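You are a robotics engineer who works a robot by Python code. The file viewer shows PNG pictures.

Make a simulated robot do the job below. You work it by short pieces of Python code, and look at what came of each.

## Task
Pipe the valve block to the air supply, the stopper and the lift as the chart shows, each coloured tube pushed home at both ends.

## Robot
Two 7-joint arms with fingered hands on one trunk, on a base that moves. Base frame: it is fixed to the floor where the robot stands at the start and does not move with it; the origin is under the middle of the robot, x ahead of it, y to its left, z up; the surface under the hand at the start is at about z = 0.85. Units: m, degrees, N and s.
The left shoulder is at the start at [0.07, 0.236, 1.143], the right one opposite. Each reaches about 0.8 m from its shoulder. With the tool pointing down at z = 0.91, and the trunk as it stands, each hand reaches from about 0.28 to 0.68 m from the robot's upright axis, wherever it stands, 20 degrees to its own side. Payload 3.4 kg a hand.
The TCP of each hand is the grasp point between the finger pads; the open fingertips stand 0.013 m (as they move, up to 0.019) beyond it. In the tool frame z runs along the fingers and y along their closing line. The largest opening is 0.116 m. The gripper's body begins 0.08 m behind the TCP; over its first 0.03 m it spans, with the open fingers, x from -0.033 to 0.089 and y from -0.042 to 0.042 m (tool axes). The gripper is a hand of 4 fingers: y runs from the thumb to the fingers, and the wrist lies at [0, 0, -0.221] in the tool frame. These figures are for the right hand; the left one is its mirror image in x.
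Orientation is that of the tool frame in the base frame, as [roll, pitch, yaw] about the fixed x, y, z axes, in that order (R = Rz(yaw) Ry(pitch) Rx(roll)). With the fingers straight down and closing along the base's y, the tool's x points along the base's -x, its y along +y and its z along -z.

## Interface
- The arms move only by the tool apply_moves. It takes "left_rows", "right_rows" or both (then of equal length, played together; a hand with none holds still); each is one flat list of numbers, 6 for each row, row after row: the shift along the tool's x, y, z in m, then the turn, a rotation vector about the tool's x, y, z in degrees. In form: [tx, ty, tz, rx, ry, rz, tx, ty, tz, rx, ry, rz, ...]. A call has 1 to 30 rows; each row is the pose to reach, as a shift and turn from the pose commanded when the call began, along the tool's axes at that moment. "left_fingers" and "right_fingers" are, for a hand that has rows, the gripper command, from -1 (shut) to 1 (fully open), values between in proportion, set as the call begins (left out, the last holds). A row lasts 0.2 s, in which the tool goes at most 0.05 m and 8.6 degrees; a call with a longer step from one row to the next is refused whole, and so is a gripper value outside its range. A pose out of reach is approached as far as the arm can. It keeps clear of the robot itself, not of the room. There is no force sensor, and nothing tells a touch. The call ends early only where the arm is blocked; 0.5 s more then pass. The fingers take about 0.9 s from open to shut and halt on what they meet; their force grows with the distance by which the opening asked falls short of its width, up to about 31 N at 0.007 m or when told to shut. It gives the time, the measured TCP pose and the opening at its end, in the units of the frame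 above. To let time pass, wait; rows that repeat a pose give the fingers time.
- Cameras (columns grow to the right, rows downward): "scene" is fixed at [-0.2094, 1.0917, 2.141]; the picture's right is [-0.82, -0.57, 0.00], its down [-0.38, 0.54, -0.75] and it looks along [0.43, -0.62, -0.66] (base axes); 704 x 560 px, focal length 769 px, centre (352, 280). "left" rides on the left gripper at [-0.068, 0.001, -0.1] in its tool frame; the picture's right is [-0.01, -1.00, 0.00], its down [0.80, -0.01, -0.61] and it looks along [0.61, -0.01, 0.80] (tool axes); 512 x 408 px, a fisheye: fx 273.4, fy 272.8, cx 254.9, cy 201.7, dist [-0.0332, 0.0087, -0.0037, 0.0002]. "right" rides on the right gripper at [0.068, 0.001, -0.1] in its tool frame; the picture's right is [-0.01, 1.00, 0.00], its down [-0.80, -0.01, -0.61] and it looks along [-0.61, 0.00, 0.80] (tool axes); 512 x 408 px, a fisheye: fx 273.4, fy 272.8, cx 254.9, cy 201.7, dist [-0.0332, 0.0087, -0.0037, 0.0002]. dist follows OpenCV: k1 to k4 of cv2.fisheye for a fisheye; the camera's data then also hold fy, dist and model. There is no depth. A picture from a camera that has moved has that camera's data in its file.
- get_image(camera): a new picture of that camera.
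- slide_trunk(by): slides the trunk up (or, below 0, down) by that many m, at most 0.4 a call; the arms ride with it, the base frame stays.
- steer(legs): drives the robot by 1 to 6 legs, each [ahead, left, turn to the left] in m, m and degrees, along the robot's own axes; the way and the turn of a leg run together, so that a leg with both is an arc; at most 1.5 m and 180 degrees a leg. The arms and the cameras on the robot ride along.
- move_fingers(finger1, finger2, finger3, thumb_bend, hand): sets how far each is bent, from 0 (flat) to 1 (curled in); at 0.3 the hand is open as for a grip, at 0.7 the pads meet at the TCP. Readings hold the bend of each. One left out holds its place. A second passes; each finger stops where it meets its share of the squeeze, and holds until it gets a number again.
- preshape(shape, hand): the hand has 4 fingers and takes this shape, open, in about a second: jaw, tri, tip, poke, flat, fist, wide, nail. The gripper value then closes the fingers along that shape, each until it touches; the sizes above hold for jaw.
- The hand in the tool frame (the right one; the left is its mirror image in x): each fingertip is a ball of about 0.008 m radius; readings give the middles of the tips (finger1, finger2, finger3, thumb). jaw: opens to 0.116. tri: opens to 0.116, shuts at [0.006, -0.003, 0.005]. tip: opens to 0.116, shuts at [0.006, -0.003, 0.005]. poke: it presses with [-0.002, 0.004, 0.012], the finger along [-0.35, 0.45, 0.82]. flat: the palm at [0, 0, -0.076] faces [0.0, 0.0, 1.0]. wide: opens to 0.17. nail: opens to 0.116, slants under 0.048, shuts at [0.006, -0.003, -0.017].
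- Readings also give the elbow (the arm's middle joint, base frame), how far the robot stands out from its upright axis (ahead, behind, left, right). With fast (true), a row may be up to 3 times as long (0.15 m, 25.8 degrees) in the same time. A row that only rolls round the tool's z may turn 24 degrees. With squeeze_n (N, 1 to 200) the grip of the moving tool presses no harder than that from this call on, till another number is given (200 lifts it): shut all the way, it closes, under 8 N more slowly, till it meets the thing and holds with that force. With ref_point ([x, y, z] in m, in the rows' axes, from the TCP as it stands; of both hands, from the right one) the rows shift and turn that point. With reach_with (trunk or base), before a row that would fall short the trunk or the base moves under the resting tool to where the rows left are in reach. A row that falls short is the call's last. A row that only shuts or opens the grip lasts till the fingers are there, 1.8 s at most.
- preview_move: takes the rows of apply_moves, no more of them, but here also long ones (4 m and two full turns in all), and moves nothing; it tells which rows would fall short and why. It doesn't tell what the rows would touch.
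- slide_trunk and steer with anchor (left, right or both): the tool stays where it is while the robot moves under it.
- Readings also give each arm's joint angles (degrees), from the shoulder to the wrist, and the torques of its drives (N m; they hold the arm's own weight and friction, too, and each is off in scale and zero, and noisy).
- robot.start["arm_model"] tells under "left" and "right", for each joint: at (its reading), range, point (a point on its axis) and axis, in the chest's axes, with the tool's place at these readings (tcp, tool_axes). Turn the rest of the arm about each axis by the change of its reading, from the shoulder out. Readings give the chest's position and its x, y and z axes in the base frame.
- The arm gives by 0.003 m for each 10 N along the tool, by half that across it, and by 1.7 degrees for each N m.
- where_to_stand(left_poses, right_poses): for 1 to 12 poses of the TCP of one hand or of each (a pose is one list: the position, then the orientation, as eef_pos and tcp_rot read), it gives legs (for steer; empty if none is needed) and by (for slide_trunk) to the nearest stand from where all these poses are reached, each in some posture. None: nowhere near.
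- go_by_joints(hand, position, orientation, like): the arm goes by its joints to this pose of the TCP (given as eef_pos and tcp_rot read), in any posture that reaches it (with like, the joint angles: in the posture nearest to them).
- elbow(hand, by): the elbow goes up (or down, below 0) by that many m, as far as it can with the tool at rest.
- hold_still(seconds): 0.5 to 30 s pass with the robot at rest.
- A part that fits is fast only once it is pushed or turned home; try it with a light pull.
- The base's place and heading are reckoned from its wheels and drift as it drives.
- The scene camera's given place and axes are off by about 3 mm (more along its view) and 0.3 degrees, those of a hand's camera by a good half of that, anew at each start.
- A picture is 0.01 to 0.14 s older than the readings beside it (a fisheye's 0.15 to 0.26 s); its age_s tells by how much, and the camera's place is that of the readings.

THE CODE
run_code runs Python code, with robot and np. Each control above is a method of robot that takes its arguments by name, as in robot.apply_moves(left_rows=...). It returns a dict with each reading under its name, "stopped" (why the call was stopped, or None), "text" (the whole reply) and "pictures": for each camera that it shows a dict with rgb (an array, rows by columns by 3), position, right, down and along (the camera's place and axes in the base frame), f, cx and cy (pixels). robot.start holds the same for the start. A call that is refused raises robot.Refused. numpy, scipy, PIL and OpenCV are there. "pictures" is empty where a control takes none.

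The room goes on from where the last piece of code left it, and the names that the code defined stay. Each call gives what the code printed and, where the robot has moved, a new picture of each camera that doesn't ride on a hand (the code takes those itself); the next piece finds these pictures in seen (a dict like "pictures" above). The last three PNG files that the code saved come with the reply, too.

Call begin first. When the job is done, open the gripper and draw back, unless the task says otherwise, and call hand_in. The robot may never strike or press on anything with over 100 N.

Request:
begin()

```text
The code runs in /workdir/runs/start0.
t: 0.0
left_eef_pos: [0.4141, 0.2933, 1.1788]
left_tcp_rot: [-180.0, 0.0, -180.0]
left_gripper_width: 0.1161
left_shape: jaw
left_bend: [0.3, 0.3, 0.3, 0.3]
left_fingertips: [[-0.0189, 0.0661, 0.0048], [0.0196, 0.0662, 0.0053], [0.0188, -0.0656, 0.0047], [-0.019, -0.0656, 0.0048]]
left_joint angles: [134.6, 57.8, -99.7, 95.4, 117.3, -115.3, 131.8]
left_joint torques: [10.7, -5.37, 5.69, -2.01, 0.01, 0.06, -0.07]
left_elbow: [0.196, 0.4549, 1.2604]
right_eef_pos: [0.3447, -0.0492, 1.1843]
right_tcp_rot: [-179.8, 0.0, -180.0]
right_gripper_width: 0.1157
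right_shape: jaw
right_bend: [0.3, 0.3, 0.3, 0.3]
right_fingertips: [[0.0193, 0.066, 0.0053], [-0.0194, 0.066, 0.0046], [-0.0192, -0.0663, 0.0045], [0.019, -0.0654, 0.0052]]
right_joint angles: [115.4, 22.9, -68.5, 98.3, 120.5, -115.1, -3.1]
right_joint torques: [8.77, 1.45, 4.86, -2.4, 0.03, -0.15, -0.05]
right_elbow: [0.3047, -0.3175, 1.2667]
trunk travel left (down, up): [-0.65, 0.29]
robot x, y, heading: [0.0012, -0.0002, 0.1]
stands out: [0.51, 0.263, 0.521, 0.385]
chest position: [0.0022, 0.0005, 1.1435]
chest axes: [[1.0, 0.0, -0.0025], [0.0, 1.0, -0.0009], [0.0025, 0.0009, 1.0]]
at 0 s; pictures: scene
```

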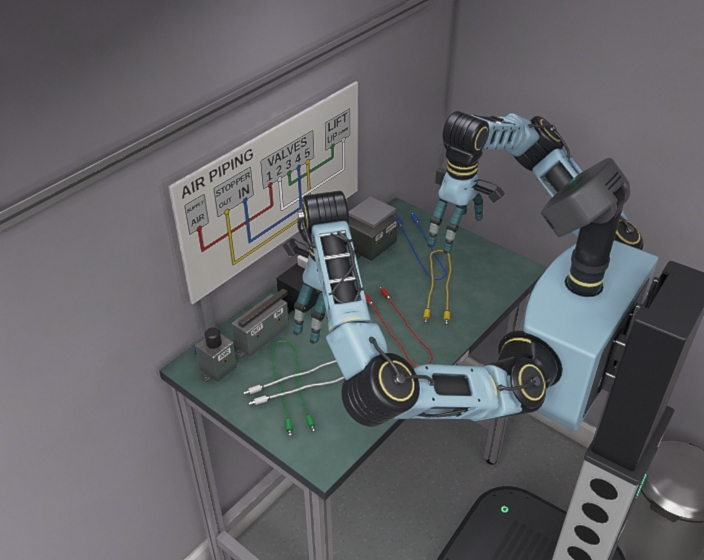

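```python
from PIL import Image
import cv2
def save(p,name,scale=1):
    im=Image.fromarray(p['rgb'] if isinstance(p,dict) else p)
    if scale!=1: im=im.resize((int(im.width*scale),int(im.height*scale)),Image.LANCZOS)
    im.save(name)
print(robot.start.keys())
print(robot.start['arm_model'])
r=robot.get_image(camera='left'); print({k:v for k,v in r.items() if k!='pictures'})
print({k:v for k,v in r['pictures']['left'].items() if k!='rgb'})
save(r['pictures']['left'],'l.png',2)
r=robot.get_image(camera='right'); save(r['pictures']['right'],'r.png',2)
r=robot.get_image(camera='scene'); save(r['pictures']['scene']['rgb'][60:500,140:560],'s.png',3)
```

```text
dict_keys(['stopped', 'text', 't', 'left_eef_pos', 'left_tcp_rot', 'left_gripper_width', 'left_shape', 'left_bend', 'left_fingertips', 'left_joint angles', 'left_joint torques', 'left_elbow', 'right_eef_pos', 'right_tcp_rot', 'right_gripper_width', 'right_shape', 'right_bend', 'right_fingertips', 'right_joint angles', 'right_joint torques', 'right_elbow', 'trunk travel left (down, up)', 'robot x, y, heading', 'stands out', 'chest position', 'chest axes', 'pictures', 'arm_model'])
{'left': {'at': [134.64, 57.83, -99.71, 95.37, 117.34, -115.26, 131.76], 'range': [[-66.0, 170.0], [-23.0, 147.0], [-147.0, 147.0], [2.0, 144.0], [-164.0, 164.0], [-115.0, 115.0], [-172.0, 172.0]], 'point': [[0.0672, 0.1682, 0.0004], [0.0672, 0.2351, 0.0005], [0.0982, 0.3045, 0.0313], [0.1909, 0.4515, 0.1166], [0.2689, 0.4158, 0.1704], [0.4078, 0.2915, 0.2592], [0.4081, 0.2915, 0.2042]], 'axis': [[0.0, -1.0, -0.0009], [-0.7044, -0.0006, 0.7098], [-0.3779, -0.8462, -0.3757], [0.5929, 0.0905, -0.8002], [-0.6726, 0.602, -0.4303], [-0.6656, -0.7463, -0.0036], [-0.0054, 0.0, 1.0]], 'slides': [False, False, False, False, False, False, False], 'tcp':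 [0.4089, 0.2915, 0.0378], 'tool_axes': [[-1.0, -0.0005, -0.0054], [-0.0005, 1.0, 0.0], [0.0054, 0.0, -1.0]]}, 'right': {'at': [115.39, 22.94, -68.46, 98.31, 120.52, -115.14, -3.09], 'range': [[-66.0, 170.0], [-23.0, 147.0], [-147.0, 147.0], [2.0, 144.0], [-164.0, 164.0], [-115.0, 115.0], [-172.0, 172.0]], 'point': [[0.0672, -0.1702, 0.0001], [0.0672, -0.2371, 0.0001], [0.1354, -0.2691, 0.0326], [0.2993, -0.3192, 0.1225], [0.3282, -0.239, 0.1771], [0.3379, -0.0525, 0.265], [0.3381, -0.0525, 0.21]], 'axis': [[0.0, -1.0, -0.0009], [0.431, 0.0008, -0.9024], [0.831, -0.3902, 0.3965], [-0.53, -0.3387, 0.7774], [0.0471, 0.9036, 0.4258], [0.9985, -0.0539, 0.004], [0.0041, 0.0008, -1.0]], 'slides': [False, False, False, False, False, False, False], 'tcp': [0.3388, -0.0523, 0.0436], 'tool_axes': [[-1.0, -0.0001, -0.0041], [-0.0001, 1.0, 0.0008], [0.0041, 0.0008, -1.0]]}}
{'stopped': None, 'text': 'taken', 'taken': ''}
{'position': array([0.4847, 0.2938, 1.2787]), 'right': array([ 0.0105, -1.    ,  0.0018]), 'down': array([-0.7953, -0.0072,  0.6061]), 'along': array([-0.6061, -0.0079, -0.7954]), 'f': 273.4, 'cx': 254.9, 'cy': 201.7, 'fy': 272.8, 'dist': array([-0.0332,  0.0087, -0.0037,  0.0002]), 'model': 'fisheye', 'age_s': 0.257}
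at 0 s; pictures: l.png, r.png, s.png
```

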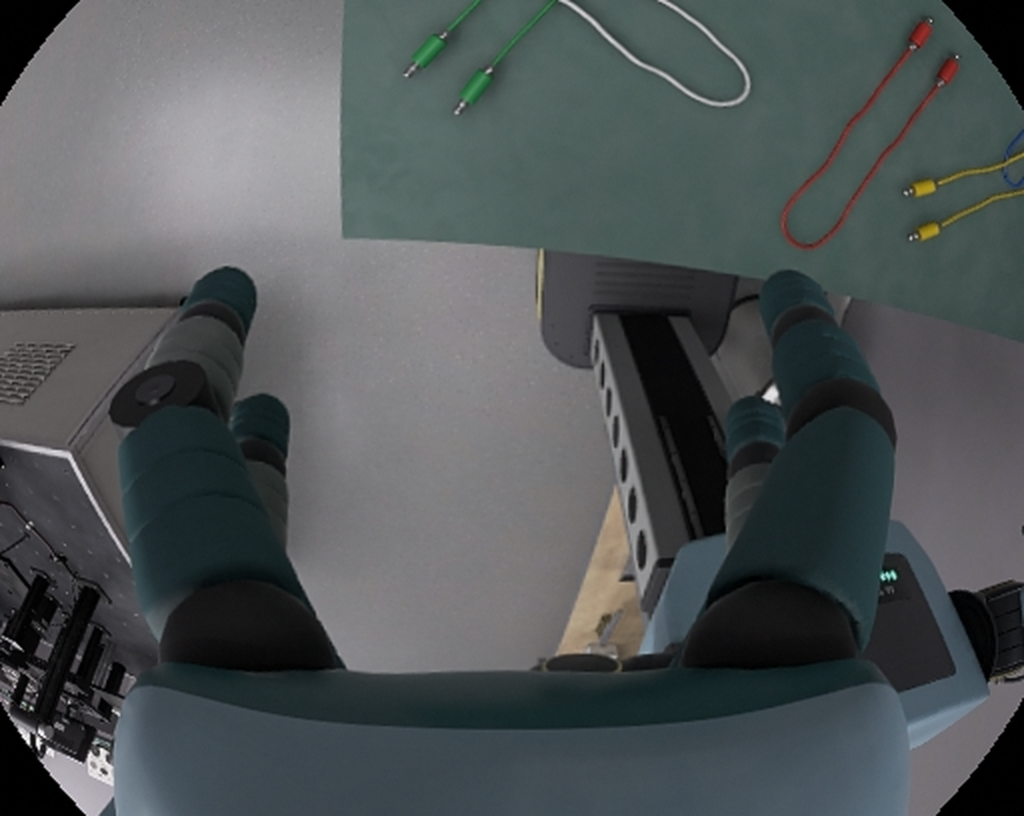

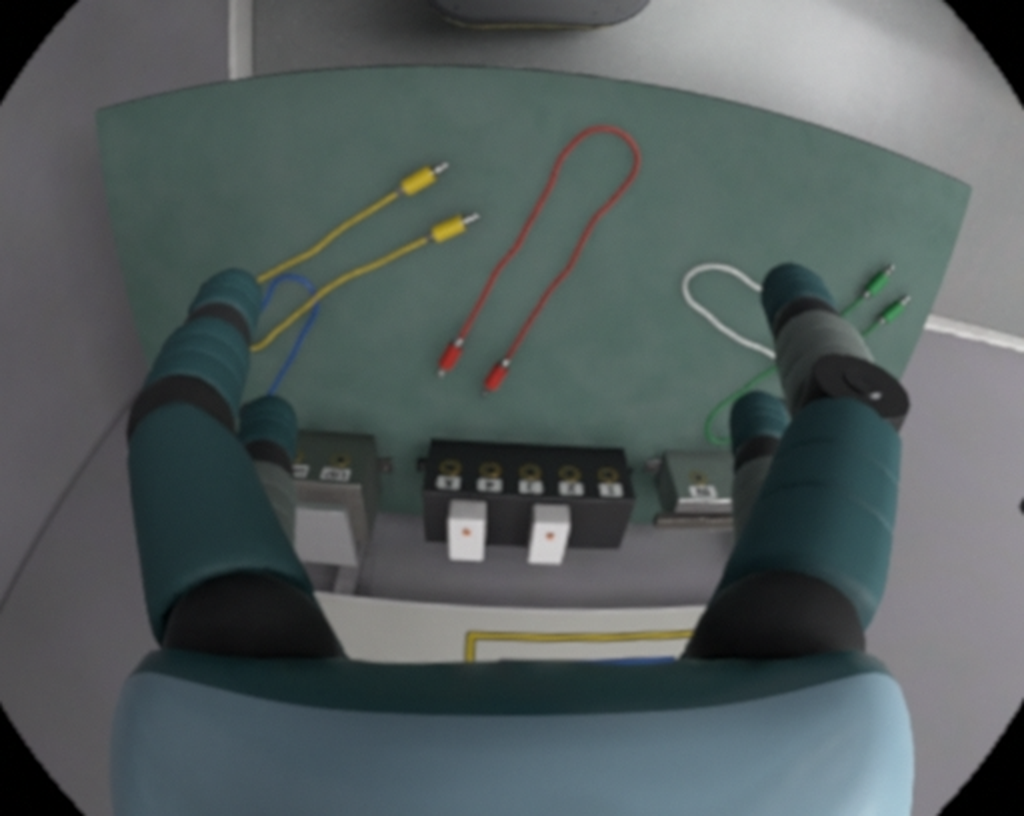

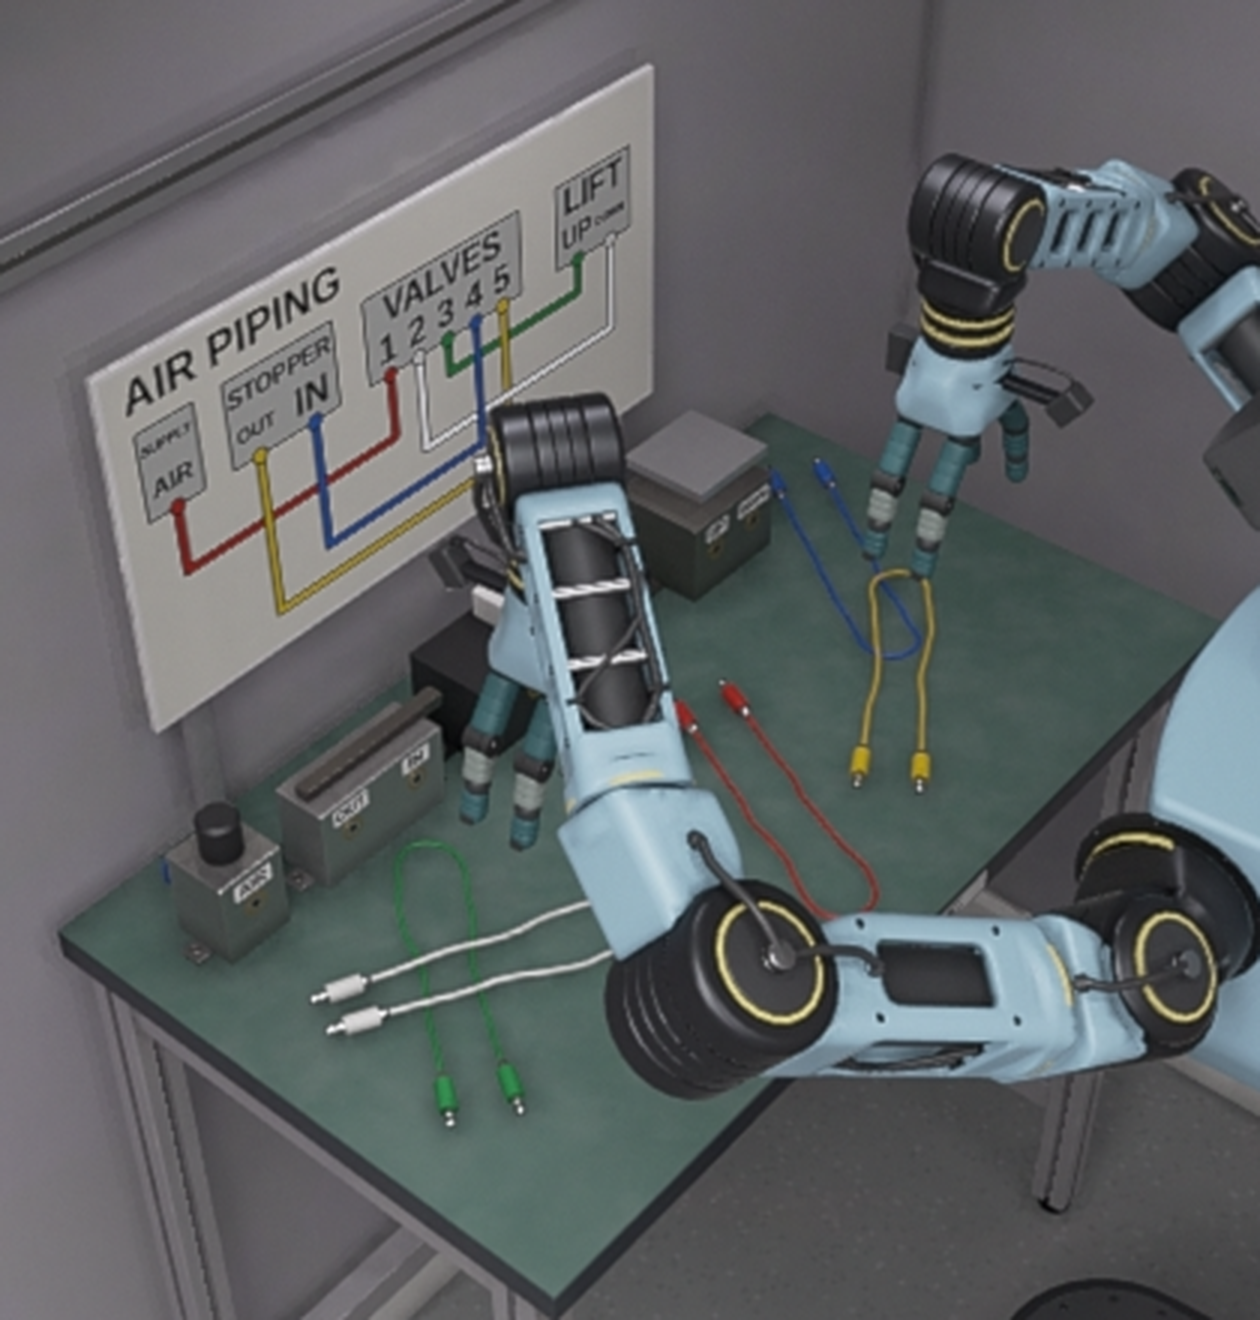

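```python
from scipy.spatial.transform import Rotation as Rot
np.set_printoptions(precision=4,suppress=True,linewidth=150)
def proj(p,X):
    X=np.asarray(X,float); d=X-np.asarray(p['position'])
    x=d@np.asarray(p['right']); y=d@np.asarray(p['down']); z=d@np.asarray(p['along'])
    if p.get('model')=='fisheye':
        r=np.hypot(x,y); th=np.arctan2(r,z); k=p['dist']
        td=th*(1+k[0]*th**2+k[1]*th**4+k[2]*th**6+k[3]*th**8)
        s=td/np.maximum(r,1e-12)
        return np.stack([p['cx']+p['f']*x*s,p['cy']+p['fy']*y*s],-1)
    return np.stack([p['cx']+p['f']*x/z,p['cy']+p['f']*y/z],-1)
def ray(p,u,v):
    if p.get('model')=='fisheye':
        a=(u-p['cx'])/p['f']; b=(v-p['cy'])/p['fy']; td=np.hypot(a,b); k=p['dist']; th=td
        for i in range(20):
            th=td/(1+k[0]*th**2+k[1]*th**4+k[2]*th**6+k[3]*th**8)
        s=np.sin(th)/max(td,1e-12); d=np.array([a*s,b*s,np.cos(th)])
    else:
        d=np.array([(u-p['cx'])/p['f'],(v-p['cy'])/p['f'],1.]); d/=np.linalg.norm(d)
    return d[0]*np.asarray(p['right'])+d[1]*np.asarray(p['down'])+d[2]*np.asarray(p['along'])
def bp(p,u,v,val,ax=2):
    d=ray(p,u,v); o=np.asarray(p['position']); return o+d*(val-o[ax])/d[ax]
def tri(obs):
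    A=np.zeros((3,3)); b=np.zeros(3)
    for p,u,v in obs:
        d=ray(p,u,v); M=np.eye(3)-np.outer(d,d); A+=M; b+=M@np.asarray(p['position'])
    X=np.linalg.solve(A,b)
    return X,[np.round(proj(p,X)-[u,v],1) for p,u,v in obs]
def plane_img(p,o,eu,ev,w,h,res):
    U,V=np.meshgrid(np.arange(w),np.arange(h))
    X=np.asarray(o)+U[...,None]*res*np.asarray(eu)+V[...,None]*res*np.asarray(ev)
    uv=proj(p,X).astype(np.float32)
    return cv2.remap(p['rgb'],uv[...,0],uv[...,1],cv2.INTER_CUBIC)
def top(p,x0,x1,y0,y1,z,res=0.001,step=0.05,grid=True):
    # image up = +x, left = +y
    w=int((y1-y0)/res); h=int((x1-x0)/res)
    im=plane_img(p,[x1,y1,z],[0,-1,0],[-1,0,0],w,h,res).copy()
    if grid:
        ov=im.copy()
        for x in np.arange(np.ceil(x0/step)*step,x1,step):
            v=int(round((x1-x)/res)); cv2.line(ov,(0,v),(w,v),(255,255,255),1); cv2.putText(im,'%.2f'%x,(2,v-2),0,0.45,(255,255,0),1);cv2.putText(ov,'%.2f'%x,(2,v-2),0,0.45,(255,255,0),1)
        for y in np.arange(np.ceil(y0/step)*step,y1,step):
            u=int(round((y1-y)/res)); cv2.line(ov,(u,0),(u,h),(255,255,255),1); cv2.putText(im,'%.2f'%y,(u+2,12),0,0.4,(255,255,0),1);cv2.putText(ov,'%.2f'%y,(u+2,12),0,0.4,(255,255,0),1)
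        im=cv2.addWeighted(ov,0.25,im,0.75,0)
    return im
def cam(c): return robot.get_image(camera=c)['pictures'][c]
S0=cam('scene'); R0=cam('right'); L0=cam('left')
save(top(S0,0.15,0.85,-0.6,0.65,0.855),'s.png')
save(top(R0,0.15,0.85,-0.6,0.65,0.855),'r.png')
save(top(L0,0.15,0.85,-0.6,0.65,0.855),'l.png')
```

```text
at 0 s; pictures: s.png, r.png, l.png
```

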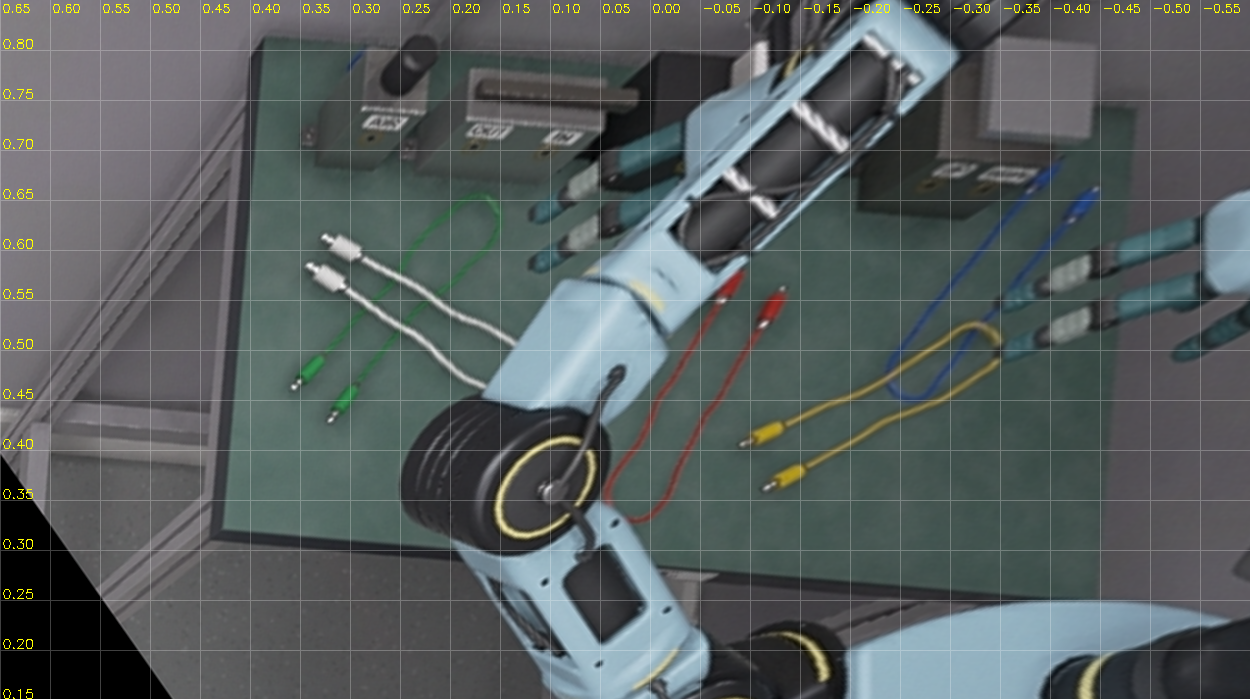

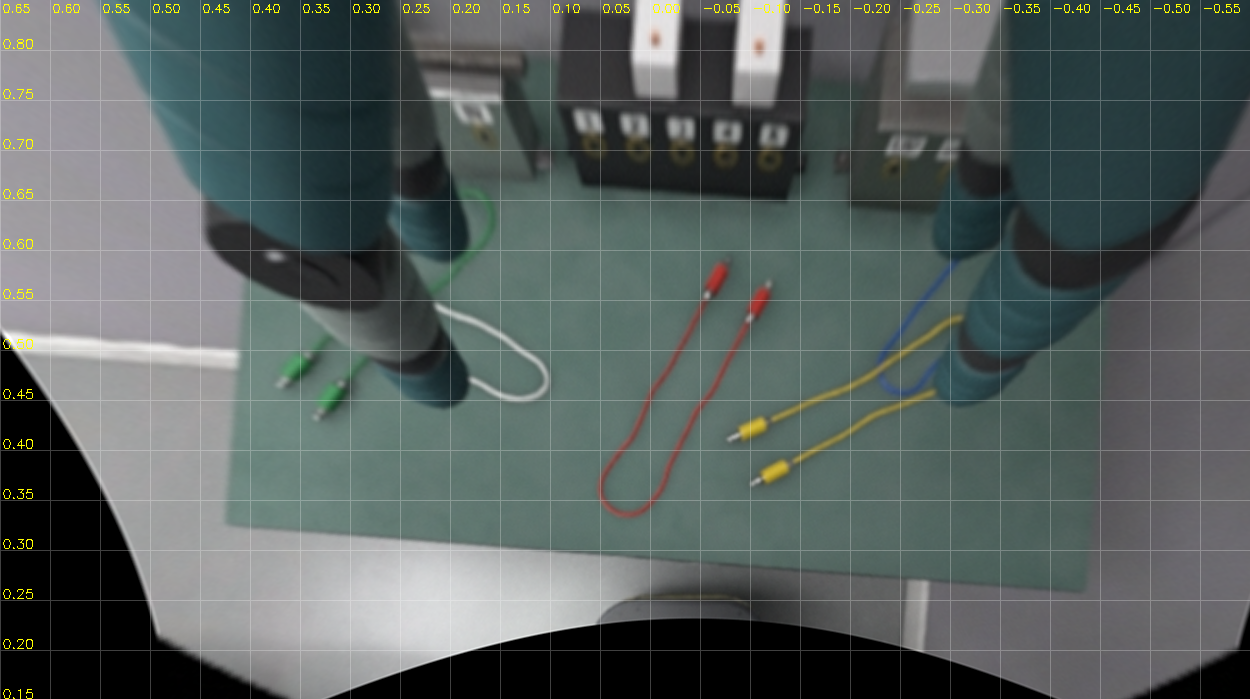

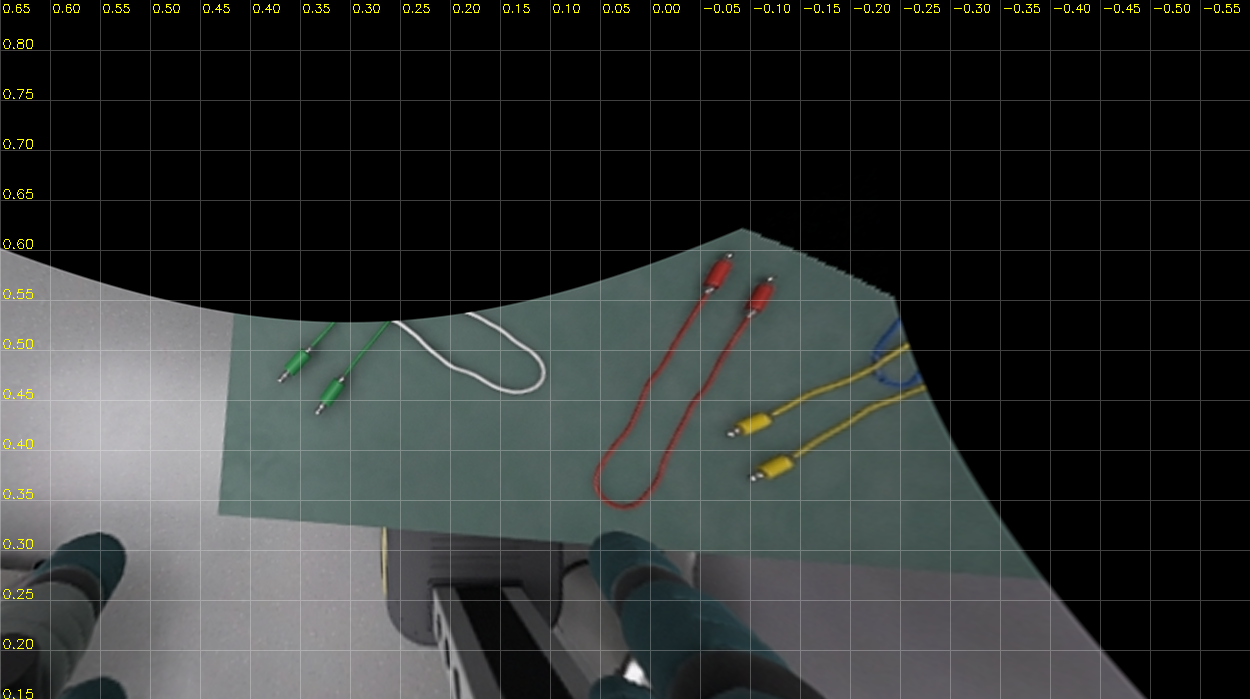

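```python
last=dict(robot.start)
def upd(r):
    global last
    if 'left_eef_pos' in r or 'right_eef_pos' in r:
        last.update({k:v for k,v in r.items() if k!='pictures'})
    if r.get('stopped'): print('STOPPED:',r['stopped'])
    return r
def pose(h): return np.array(last[h+'_eef_pos'],float),Rot.from_euler('xyz',last[h+'_tcp_rot'],degrees=True).as_matrix()
def eul(R): return Rot.from_matrix(R).as_euler('xyz',degrees=True)
def Rz(a): return Rot.from_euler('z',a,degrees=True).as_matrix()
def Ry(a): return Rot.from_euler('y',a,degrees=True).as_matrix()
def Rx(a): return Rot.from_euler('x',a,degrees=True).as_matrix()
RD=np.diag([-1.,1,-1])
def ori(h,yaw,tilt=0,camback=True):
    # fingers lean towards heading yaw by tilt; camera behind (on the side opposite to heading) if camback
    B=RD if (h=='right')==camback else Rz(180)@RD
    return Rz(yaw)@Ry(-tilt)@B
def mkrows(h,wps,v=0.04,w=8.0,start=None):
    p0,R0=pose(h) if start is None else start
    rows=[]; pa,Ra=p0,R0
    for p,R in wps:
        p=pa if p is None else np.asarray(p,float); R=Ra if R is None else R
        rv=Rot.from_matrix(Ra.T@R).as_rotvec()
        n=max(1,int(np.ceil(np.linalg.norm(p-pa)/v)),int(np.ceil(np.degrees(np.linalg.norm(rv))/w)))
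        for i in range(1,n+1):
            pi=pa+(p-pa)*i/n; Ri=Ra@Rot.from_rotvec(rv*i/n).as_matrix()
            rows.append((pi,Ri))
        pa,Ra=p,R
    return rows
def rel(rows,p0,R0):
    out=[]
    for p,R in rows:
        out+=list(R0.T@(p-p0))+list(np.degrees(Rot.from_matrix(R0.T@R).as_rotvec()))
    return [float(x) for x in out]
def path(h,wps,v=0.04,w=8.0,f=None,quiet=False,**kw):
    rows=mkrows(h,wps,v,w); base=pose(h); r=None
    k=0
    while k<len(rows):
        n=min(30,len(rows)-k)
        # keep the turn under 170 deg in a call
        for j in range(n):
            if np.degrees(Rot.from_matrix(base[1].T@rows[k+j][1]).magnitude())>165: n=j;break
        a={h+'_rows':rel(rows[k:k+n],*base)}
        if f is not None: a[h+'_fingers']=f
        r=upd(robot.apply_moves(**a,**kw))
        base=rows[k+n-1]; k+=n
        if r.get('stopped'): break
        e=np.linalg.norm(pose(h)[0]-base[0])
        if e>0.012: print('far from aim',e, r['text'][:300]); break
    p,R=pose(h)
    if not quiet: print(h,'at',p,eul(R).round(1),'err',((p-rows[-1][0])*1000).round(1),'%.1fdeg'%np.degrees(Rot.from_matrix(R.T@rows[-1][1]).magnitude()),'w',last[h+'_gripper_width'],'j',last[h+'_joint angles'])
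    return r
def go(h,p=None,R=None,**kw): return path(h,[(p,R)],**kw)
def prev(h,wps):
    p0,R0=pose(h); rows=mkrows(h,wps,v=0.2,w=45)
    r=robot.preview_move(**{h+'_rows':rel(rows,p0,R0)}); print(r['text']); return r
def view(p,name,scale=2):
    im=p['rgb']
    if p['down'][2]>0.0 and p['along'][0]>0 : im=im[::-1,::-1]
    save(np.ascontiguousarray(im),name,scale)
prev('left',[(None,Rz(90)@RD),(None,Rz(180)@RD)])
prev('left',[(None,Rz(-90)@RD),(None,Rz(180)@RD)])
for s in ['tri','tip','nail','poke','jaw']:
    r=upd(robot.preshape(shape=s,hand='right')); print(s,r['right_fingertips'],r['right_bend'])
```

```text
left hand would fall short: row 2, 3, 4 (row 2: joint 3, 7 at its end (1 is at the shoulder); short by 0.001 m and 35.0 degrees; another posture of the arm reaches the last pose; with reach_with the robot looks for a place from which the rows are in reach)
left fingertips at the last pose, as now bent (base frame): [[0.395, 0.227, 1.174], [0.433, 0.227, 1.174], [0.432, 0.359, 1.174], [0.394, 0.359, 1.174]]
left hand would fall short: row 5 (row 5: joint 3, 7 at its end (1 is at the shoulder); short by 0.002 m and 124.0 degrees; another posture of the arm reaches the last pose; with reach_with the robot looks for a place from which the rows are in reach)
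left fingertips at the last pose, as now bent (base frame): [[0.395, 0.227, 1.174], [0.433, 0.227, 1.174], [0.432, 0.359, 1.174], [0.394, 0.359, 1.174]]
tri [[0.0193, 0.066, 0.0053], [-0.0194, 0.066, 0.0046], [-0.0192, -0.0663, 0.0045], [0.019, -0.0654, 0.0052]] [0.3, 0.3, 0.3, 0.3]
tip [[0.0193, 0.066, 0.0053], [-0.0194, 0.066, 0.0046], [-0.0192, -0.0663, 0.0045], [0.019, -0.0654, 0.0052]] [0.3, 0.3, 0.3, 0.3]
nail [[0.0193, 0.066, 0.0053], [-0.0194, 0.066, 0.0046], [-0.0192, -0.0663, 0.0045], [0.019, -0.0654, 0.0052]] [0.3, 0.3, 0.3, 0.3]
poke [[0.0191, 0.0119, -0.0175], [-0.0192, 0.0117, -0.0181], [-0.0186, -0.0119, -0.018], [0.003, 0.0035, 0.0058]] [0.73, 0.73, 0.73, 0.19]
jaw [[0.0185, 0.0639, 0.0047], [-0.0188, 0.0642, 0.0048], [-0.0189, -0.0639, 0.0048], [0.0181, -0.0636, 0.0065]] [0.31, 0.31, 0.31, 0.26]
at 5 s; pictures: scene
```

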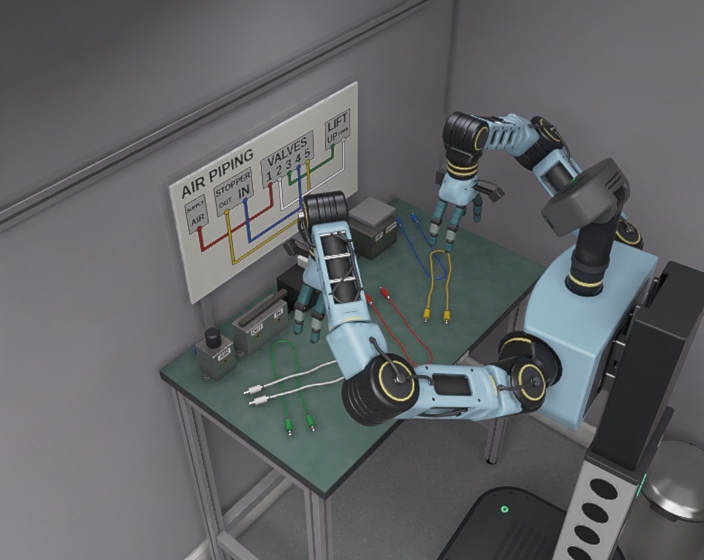

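```python
path('left',[([0.40,0.25,1.15],Rz(-90)@RD),([0.40,0.22,1.12],ori('left',0,10))])
def grip(h,f,n=1,**kw):
    r=upd(robot.apply_moves(**{h+'_rows':[0.]*6*n,h+'_fingers':f},**kw)); return r
ims=[]
for s in ['tri','tip','nail']:
    r=upd(robot.preshape(shape=s,hand='left'))
    for f in [-0.4,-0.72,-1]:
        r=grip('left',f); print(s,f,r['left_gripper_width'],r['left_fingertips'],r['left_bend'])
        if f==-0.72: ims.append(cam('left')['rgb'][::-1,::-1])
r=upd(robot.preshape(shape='jaw',hand='left'))
save(np.hstack(ims),'shapes.png')
L1=cam('left'); view(L1,'l.png')
```

```text
left at [0.402  0.2184 1.1209] [179.8 -10.2   0.3] err [ 2.  -1.6  0.9] 0.4deg w 0.1161 j [119.6, 59.9, -84.7, 117.4, 109.3, -104.6, -29.3]
tri -0.4 0.0329 [[-0.0184, 0.0237, 0.0034], [0.0188, 0.0242, 0.0037], [0.0185, -0.0243, 0.0041], [-0.0195, -0.0245, 0.005]] [0.59, 0.59, 0.59, 0.58]
tri -0.72 0.0157 [[-0.0191, 0.015, 0.0036], [0.019, 0.015, 0.0035], [0.019, -0.0154, 0.0054], [-0.0185, -0.0168, 0.0048]] [0.65, 0.65, 0.65, 0.64]
tri -1 0.0001 [[-0.0189, 0.0056, 0.0041], [0.0187, 0.0035, 0.0046], [0.0188, -0.0051, 0.0036], [-0.0186, -0.0045, 0.0029]] [0.71, 0.72, 0.72, 0.72]
tip -0.4 0.031 [[-0.0192, 0.0225, 0.0043], [0.0185, 0.0219, 0.004], [0.0194, -0.0214, 0.0043], [-0.0193, -0.0241, 0.0049]] [0.6, 0.6, 0.6, 0.59]
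tip -0.72 0.0139 [[-0.0196, 0.0144, 0.005], [0.0192, 0.015, 0.0049], [0.0189, -0.015, 0.0049], [-0.0187, -0.0163, 0.0048]] [0.65, 0.65, 0.65, 0.65]
tip -1 0.0 [[-0.0187, 0.0061, 0.0053], [0.0189, 0.0046, 0.0043], [0.0188, -0.0056, 0.0044], [-0.0192, -0.0029, 0.0027]] [0.71, 0.72, 0.72, 0.7]
nail -0.4 0.0346 [[-0.0196, 0.0247, -0.0164], [0.0191, 0.0247, -0.017], [0.0197, -0.0243, -0.0173], [-0.0185, -0.0253, -0.0172]] [0.62, 0.62, 0.62, 0.48]
nail -0.72 0.0154 [[-0.019, 0.0151, -0.018], [0.019, 0.0149, -0.0174], [0.0193, -0.0145, -0.0181], [-0.0187, -0.0159, -0.0175]] [0.71, 0.71, 0.71, 0.48]
nail -1 0.0 [[-0.0189, 0.005, -0.018], [0.0188, 0.0045, -0.0188], [0.0194, -0.0036, -0.0186], [-0.0189, -0.0043, -0.0188]] [0.77, 0.77, 0.77, 0.56]
at 30 s; pictures: scene, shapes.png, l.png
```

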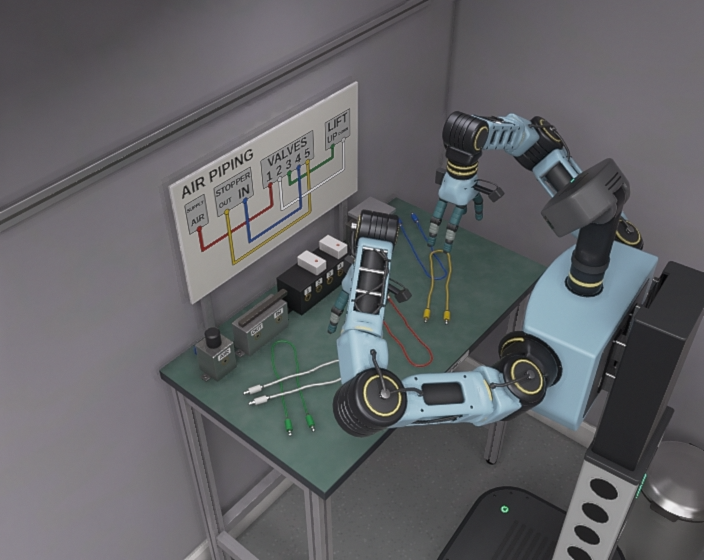

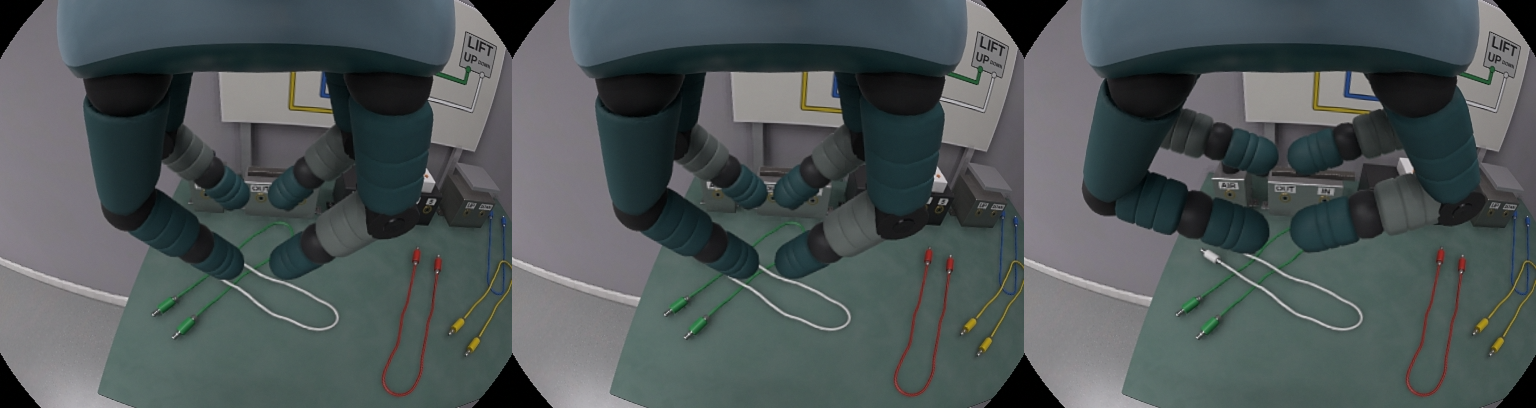

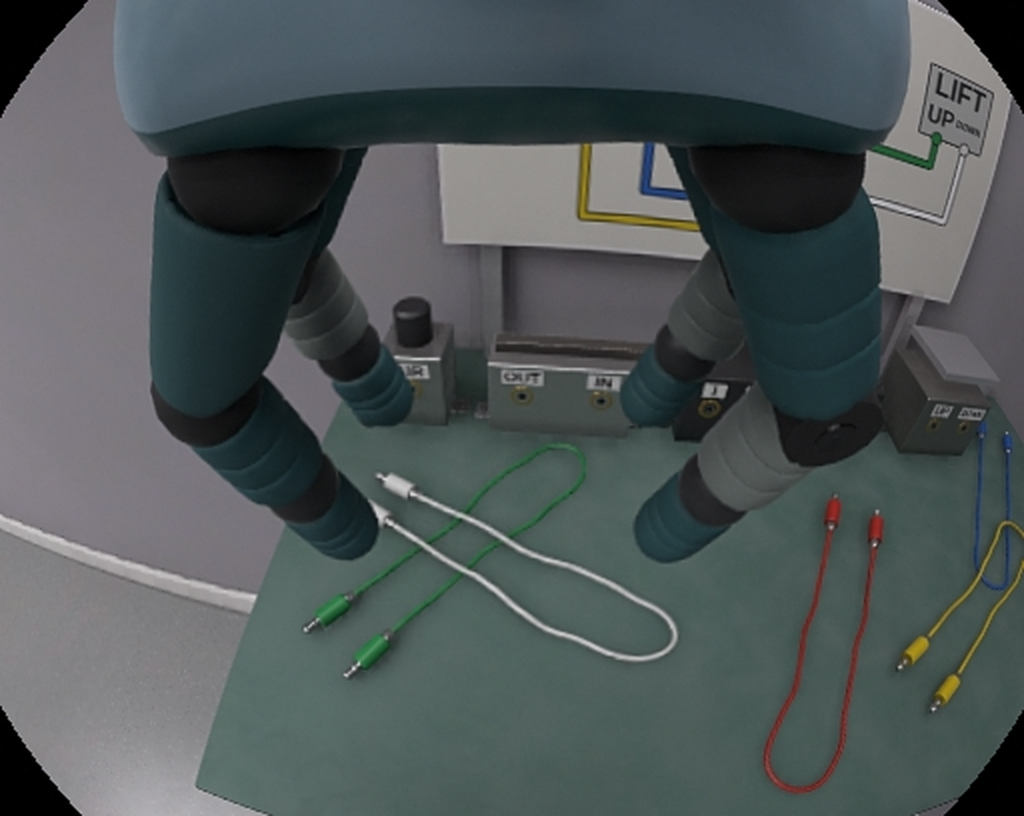

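```python
go('right',[0.33,-0.40,1.15],ori('right',-10,10))
upd(robot.preshape(shape='wide',hand='left'))
V={}
go('left',[0.56,0.26,0.97],ori('left',-4,15)); robot.hold_still(seconds=0.5); V['a']=cam('left'); view(V['a'],'a.png')
go('left',[0.56,0.10,0.97],ori('left',-4,15)); robot.hold_still(seconds=0.5); V['b']=cam('left'); view(V['b'],'b.png')
go('left',[0.55,-0.04,0.97],ori('left',-10,15)); robot.hold_still(seconds=0.5); V['c']=cam('left'); view(V['c'],'c.png')
```

```text
far from aim 0.045473728679315525 t: 32.3
left_eef_pos: [0.4009, 0.218, 1.1223]
left_tcp_rot: [179.8, -10.2, 0.2]
left_gripper_width: 0.1154
left_shape: jaw
left_bend: [0.3, 0.3, 0.3, 0.3]
left_fingertips: [[-0.0186, 0.0651, 0.0048], [0.0194, 0.0649, 0.0051], [0.0185, -0.0656, 0.0052], [-0.0187, -0.0668, 0.0052]]
left_joint angles: 
right at [ 0.3353 -0.3549  1.1524] [179.8   8.6 171.3] err [ 5.3 45.1  2.4] 1.9deg w 0.1154 j [166.3, 81.8, -123.2, 119.0, 114.1, -115.8, -41.6]
left at [0.561  0.2584 0.9683] [-179.8  -14.9   -4.5] err [ 1.  -1.6 -1.7] 0.5deg w 0.17 j [100.0, 53.7, -96.4, 94.8, 86.9, -79.2, -52.9]
left at [0.5579 0.101  0.9711] [-179.8  -14.8   -3.9] err [-2.1  1.   1.1] 0.3deg w 0.17 j [100.0, 30.4, -96.0, 89.6, 86.2, -80.8, -34.2]
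left at [ 0.5516 -0.0399  0.9678] [179.7 -15.   -9.9] err [ 1.6  0.1 -2.2] 0.3deg w 0.17 j [99.7, 6.1, -95.7, 72.3, 88.2, -79.9, -33.1]
at 41 s; pictures: scene, a.png, b.png, c.png
```

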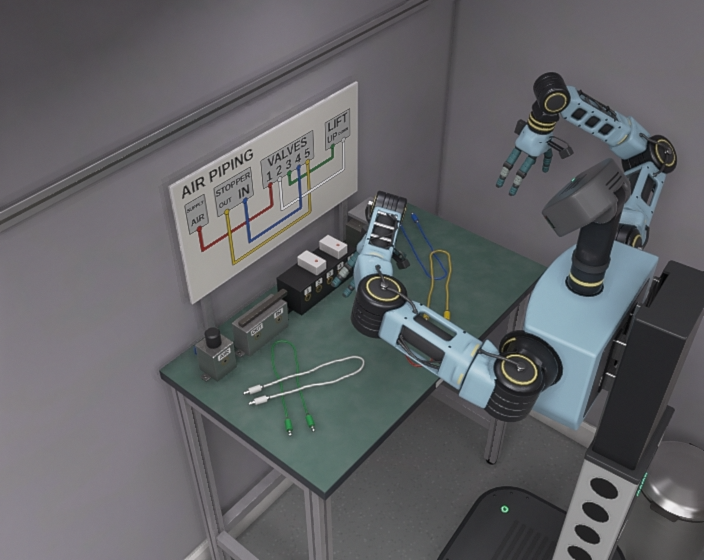

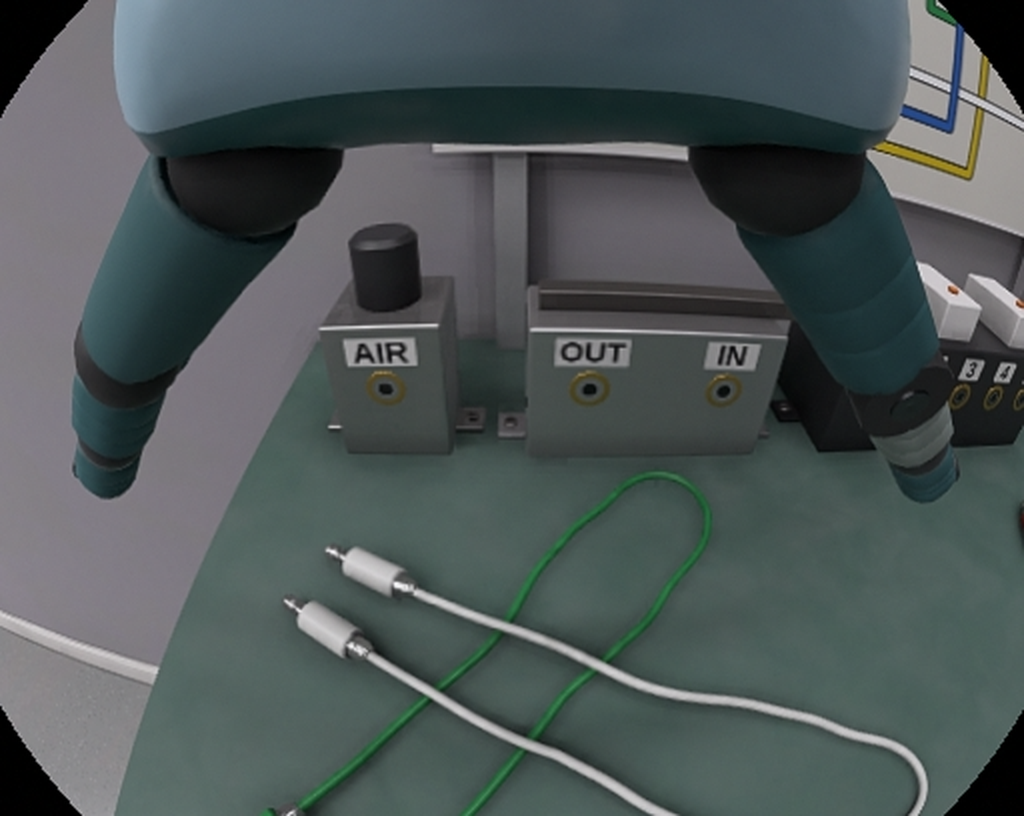

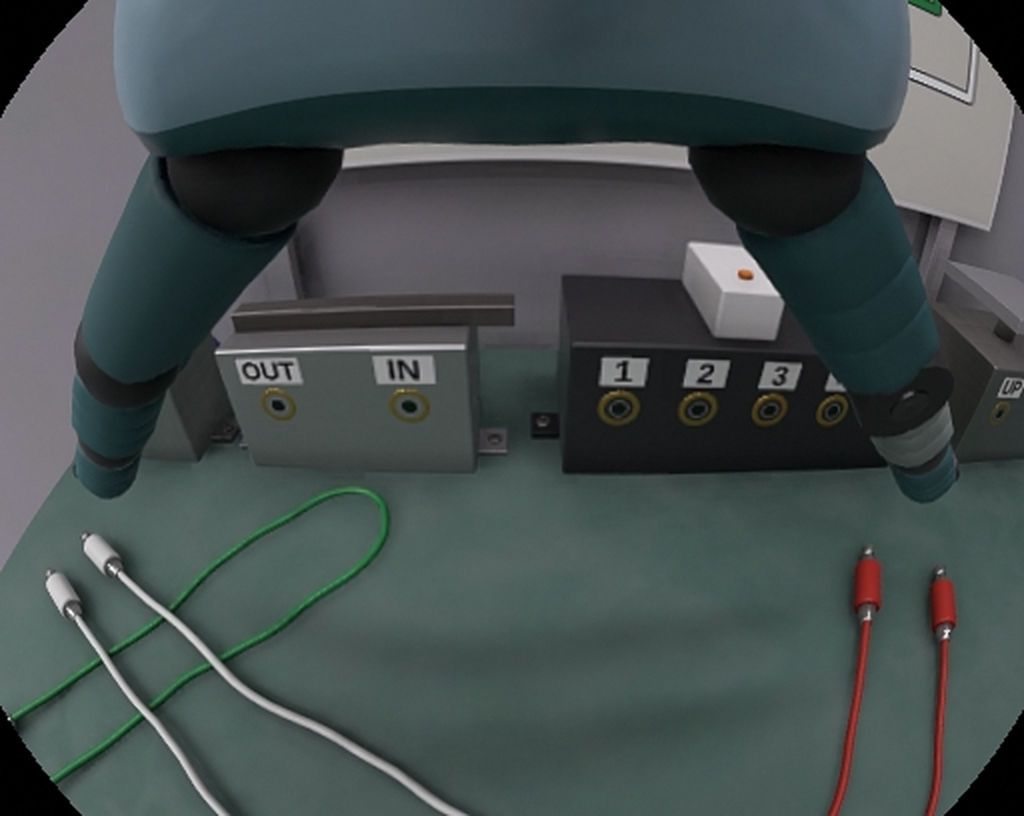

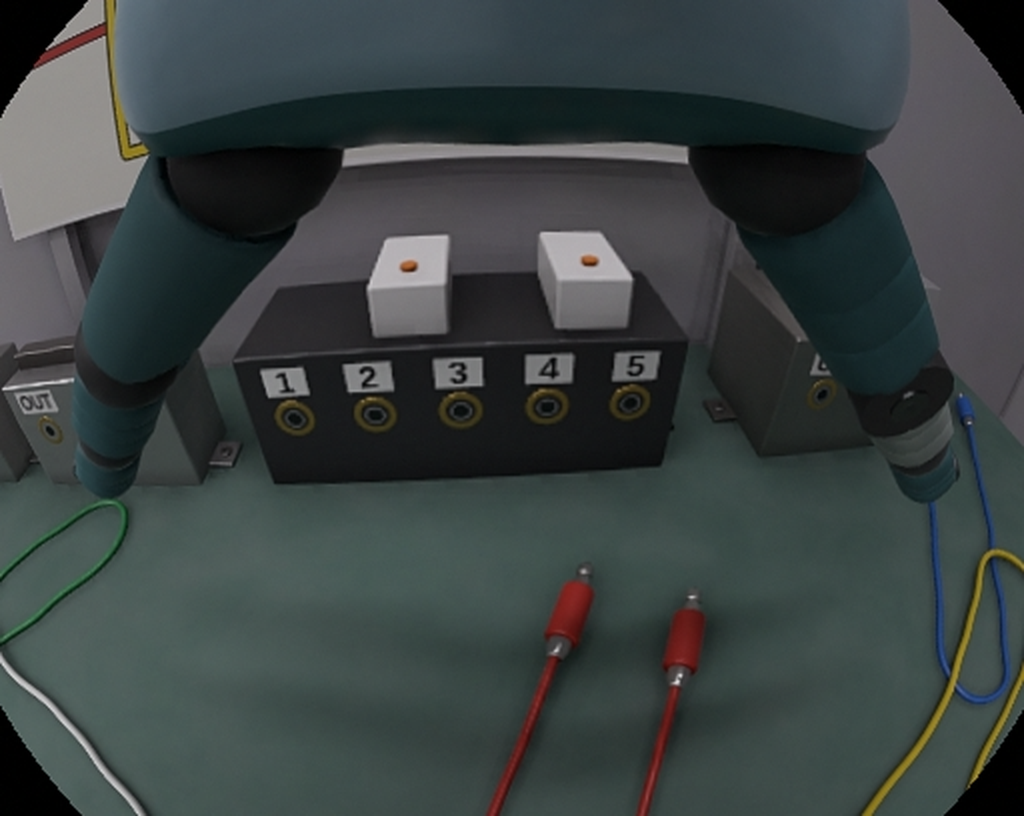

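```python
CMD={h:pose(h) for h in ['left','right']}
def resync(h): CMD[h]=pose(h)
def path(h,wps,v=0.04,w=8.0,f=None,quiet=False,tol=0.012,**kw):
    base=CMD[h]; rows=mkrows(h,wps,v,w,start=base); r=None
    k=0
    while k<len(rows):
        n=min(30,len(rows)-k)
        for j in range(n):
            if np.degrees(Rot.from_matrix(base[1].T@rows[k+j][1]).magnitude())>160: n=j;break
        a={h+'_rows':rel(rows[k:k+n],*base)}
        if f is not None: a[h+'_fingers']=f
        r=upd(robot.apply_moves(**a,**kw))
        base=rows[k+n-1]; k+=n; CMD[h]=base
        e=np.linalg.norm(pose(h)[0]-base[0]); ea=np.degrees(Rot.from_matrix(pose(h)[1].T@base[1]).magnitude())
        extra=[l for l in r['text'].split('\n') if not l.startswith(('left_','right_','t:','trunk travel','robot x','stands out','chest '))]
        if extra: print('TEXT:',extra)
        if r.get('stopped') or e>tol or ea>5:
            print('OFF AIM',e,ea); resync(h); r['bad']=True; break
    p,R=pose(h)
    if not quiet: print(h,'at',p,eul(R).round(1),'err',((p-rows[-1][0])*1000).round(1),np.degrees(Rot.from_matrix(R@rows[-1][1].T).as_rotvec()).round(1),'w',last[h+'_gripper_width'],'j',last[h+'_joint angles'])
    return r
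def still(s=0.5): return upd(robot.hold_still(seconds=s))
def shot(h,key=None):
    still(0.5); p=cam(h); p['tcp']=pose(h); p['cmd']=CMD[h]; p['hand']=h; p['tips']=np.array(last[h+'_fingertips'])
    if key: V[key]=p
    return p
go('left',[0.53,-0.14,0.97],ori('left',-35,15)); view(shot('left','d'),'a.png'); print(pose('left')[0]-CMD['left'][0])
go('left',[0.60,-0.03,0.91],ori('left',-4,20)); view(shot('left','e'),'b.png'); print(pose('left')[0]-CMD['left'][0])
go('left',[0.58,-0.03,0.95],ori('left',-4,20))
go('left',[0.62,0.24,0.95],ori('left',-4,20))
go('left',[0.62,0.24,0.91],ori('left',-4,20)); view(shot('left','f'),'c.png'); print(pose('left')[0]-CMD['left'][0])
```

```text
TEXT: ["left joints allow a turn about the tool's z of: [110.0, -230.0]"]
left at [ 0.5316 -0.1406  0.9707] [-179.7  -15.   -35.1] err [ 1.6 -0.6  0.7] [ 0.2 -0.2 -0. ] w 0.17 j [97.0, -10.0, -91.3, 56.3, 88.9, -78.8, -57.9]
[ 0.0017 -0.0009  0.0008]
TEXT: ["left joints allow a turn about the tool's z of: [140.0, -200.0]"]
left at [ 0.5983 -0.0288  0.9094] [180.  -20.2  -4. ] err [-1.7  1.2 -0.6] [-0.  -0.2  0. ] w 0.17 j [93.1, 3.5, -99.5, 64.1, 79.4, -72.1, -30.1]
[-0.0017  0.0012 -0.0005]
TEXT: ["left joints allow a turn about the tool's z of: [140.0, -200.0]"]
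left at [ 0.5789 -0.0299  0.9501] [-179.9  -20.2   -4.1] err [-1.1  0.1  0.1] [ 0.1 -0.2 -0.1] w 0.17 j [99.2, 6.2, -99.1, 71.5, 83.2, -75.6, -26.9]
TEXT: ["left joints allow a turn about the tool's z of: [110.0, -220.0]"]
left at [0.6177 0.2426 0.9515] [179.9 -20.2  -4.1] err [-2.3  2.6  1.5] [-0.1 -0.2 -0.1] w 0.17 j [97.8, 45.3, -98.9, 83.3, 84.3, -70.7, -54.3]
TEXT: ["left joints allow a turn about the tool's z of: [110.0, -220.0]"]
left at [0.6192 0.2412 0.9127] [-179.8  -20.    -4. ] err [-0.8  1.2  2.7] [ 0.2 -0.   0.1] w 0.17 j [93.7, 44.7, -99.8, 82.5, 81.6, -66.6, -53.4]
[-0.0016  0.0028  0.0024]
at 49 s; pictures: scene, a.png, b.png, c.png
```

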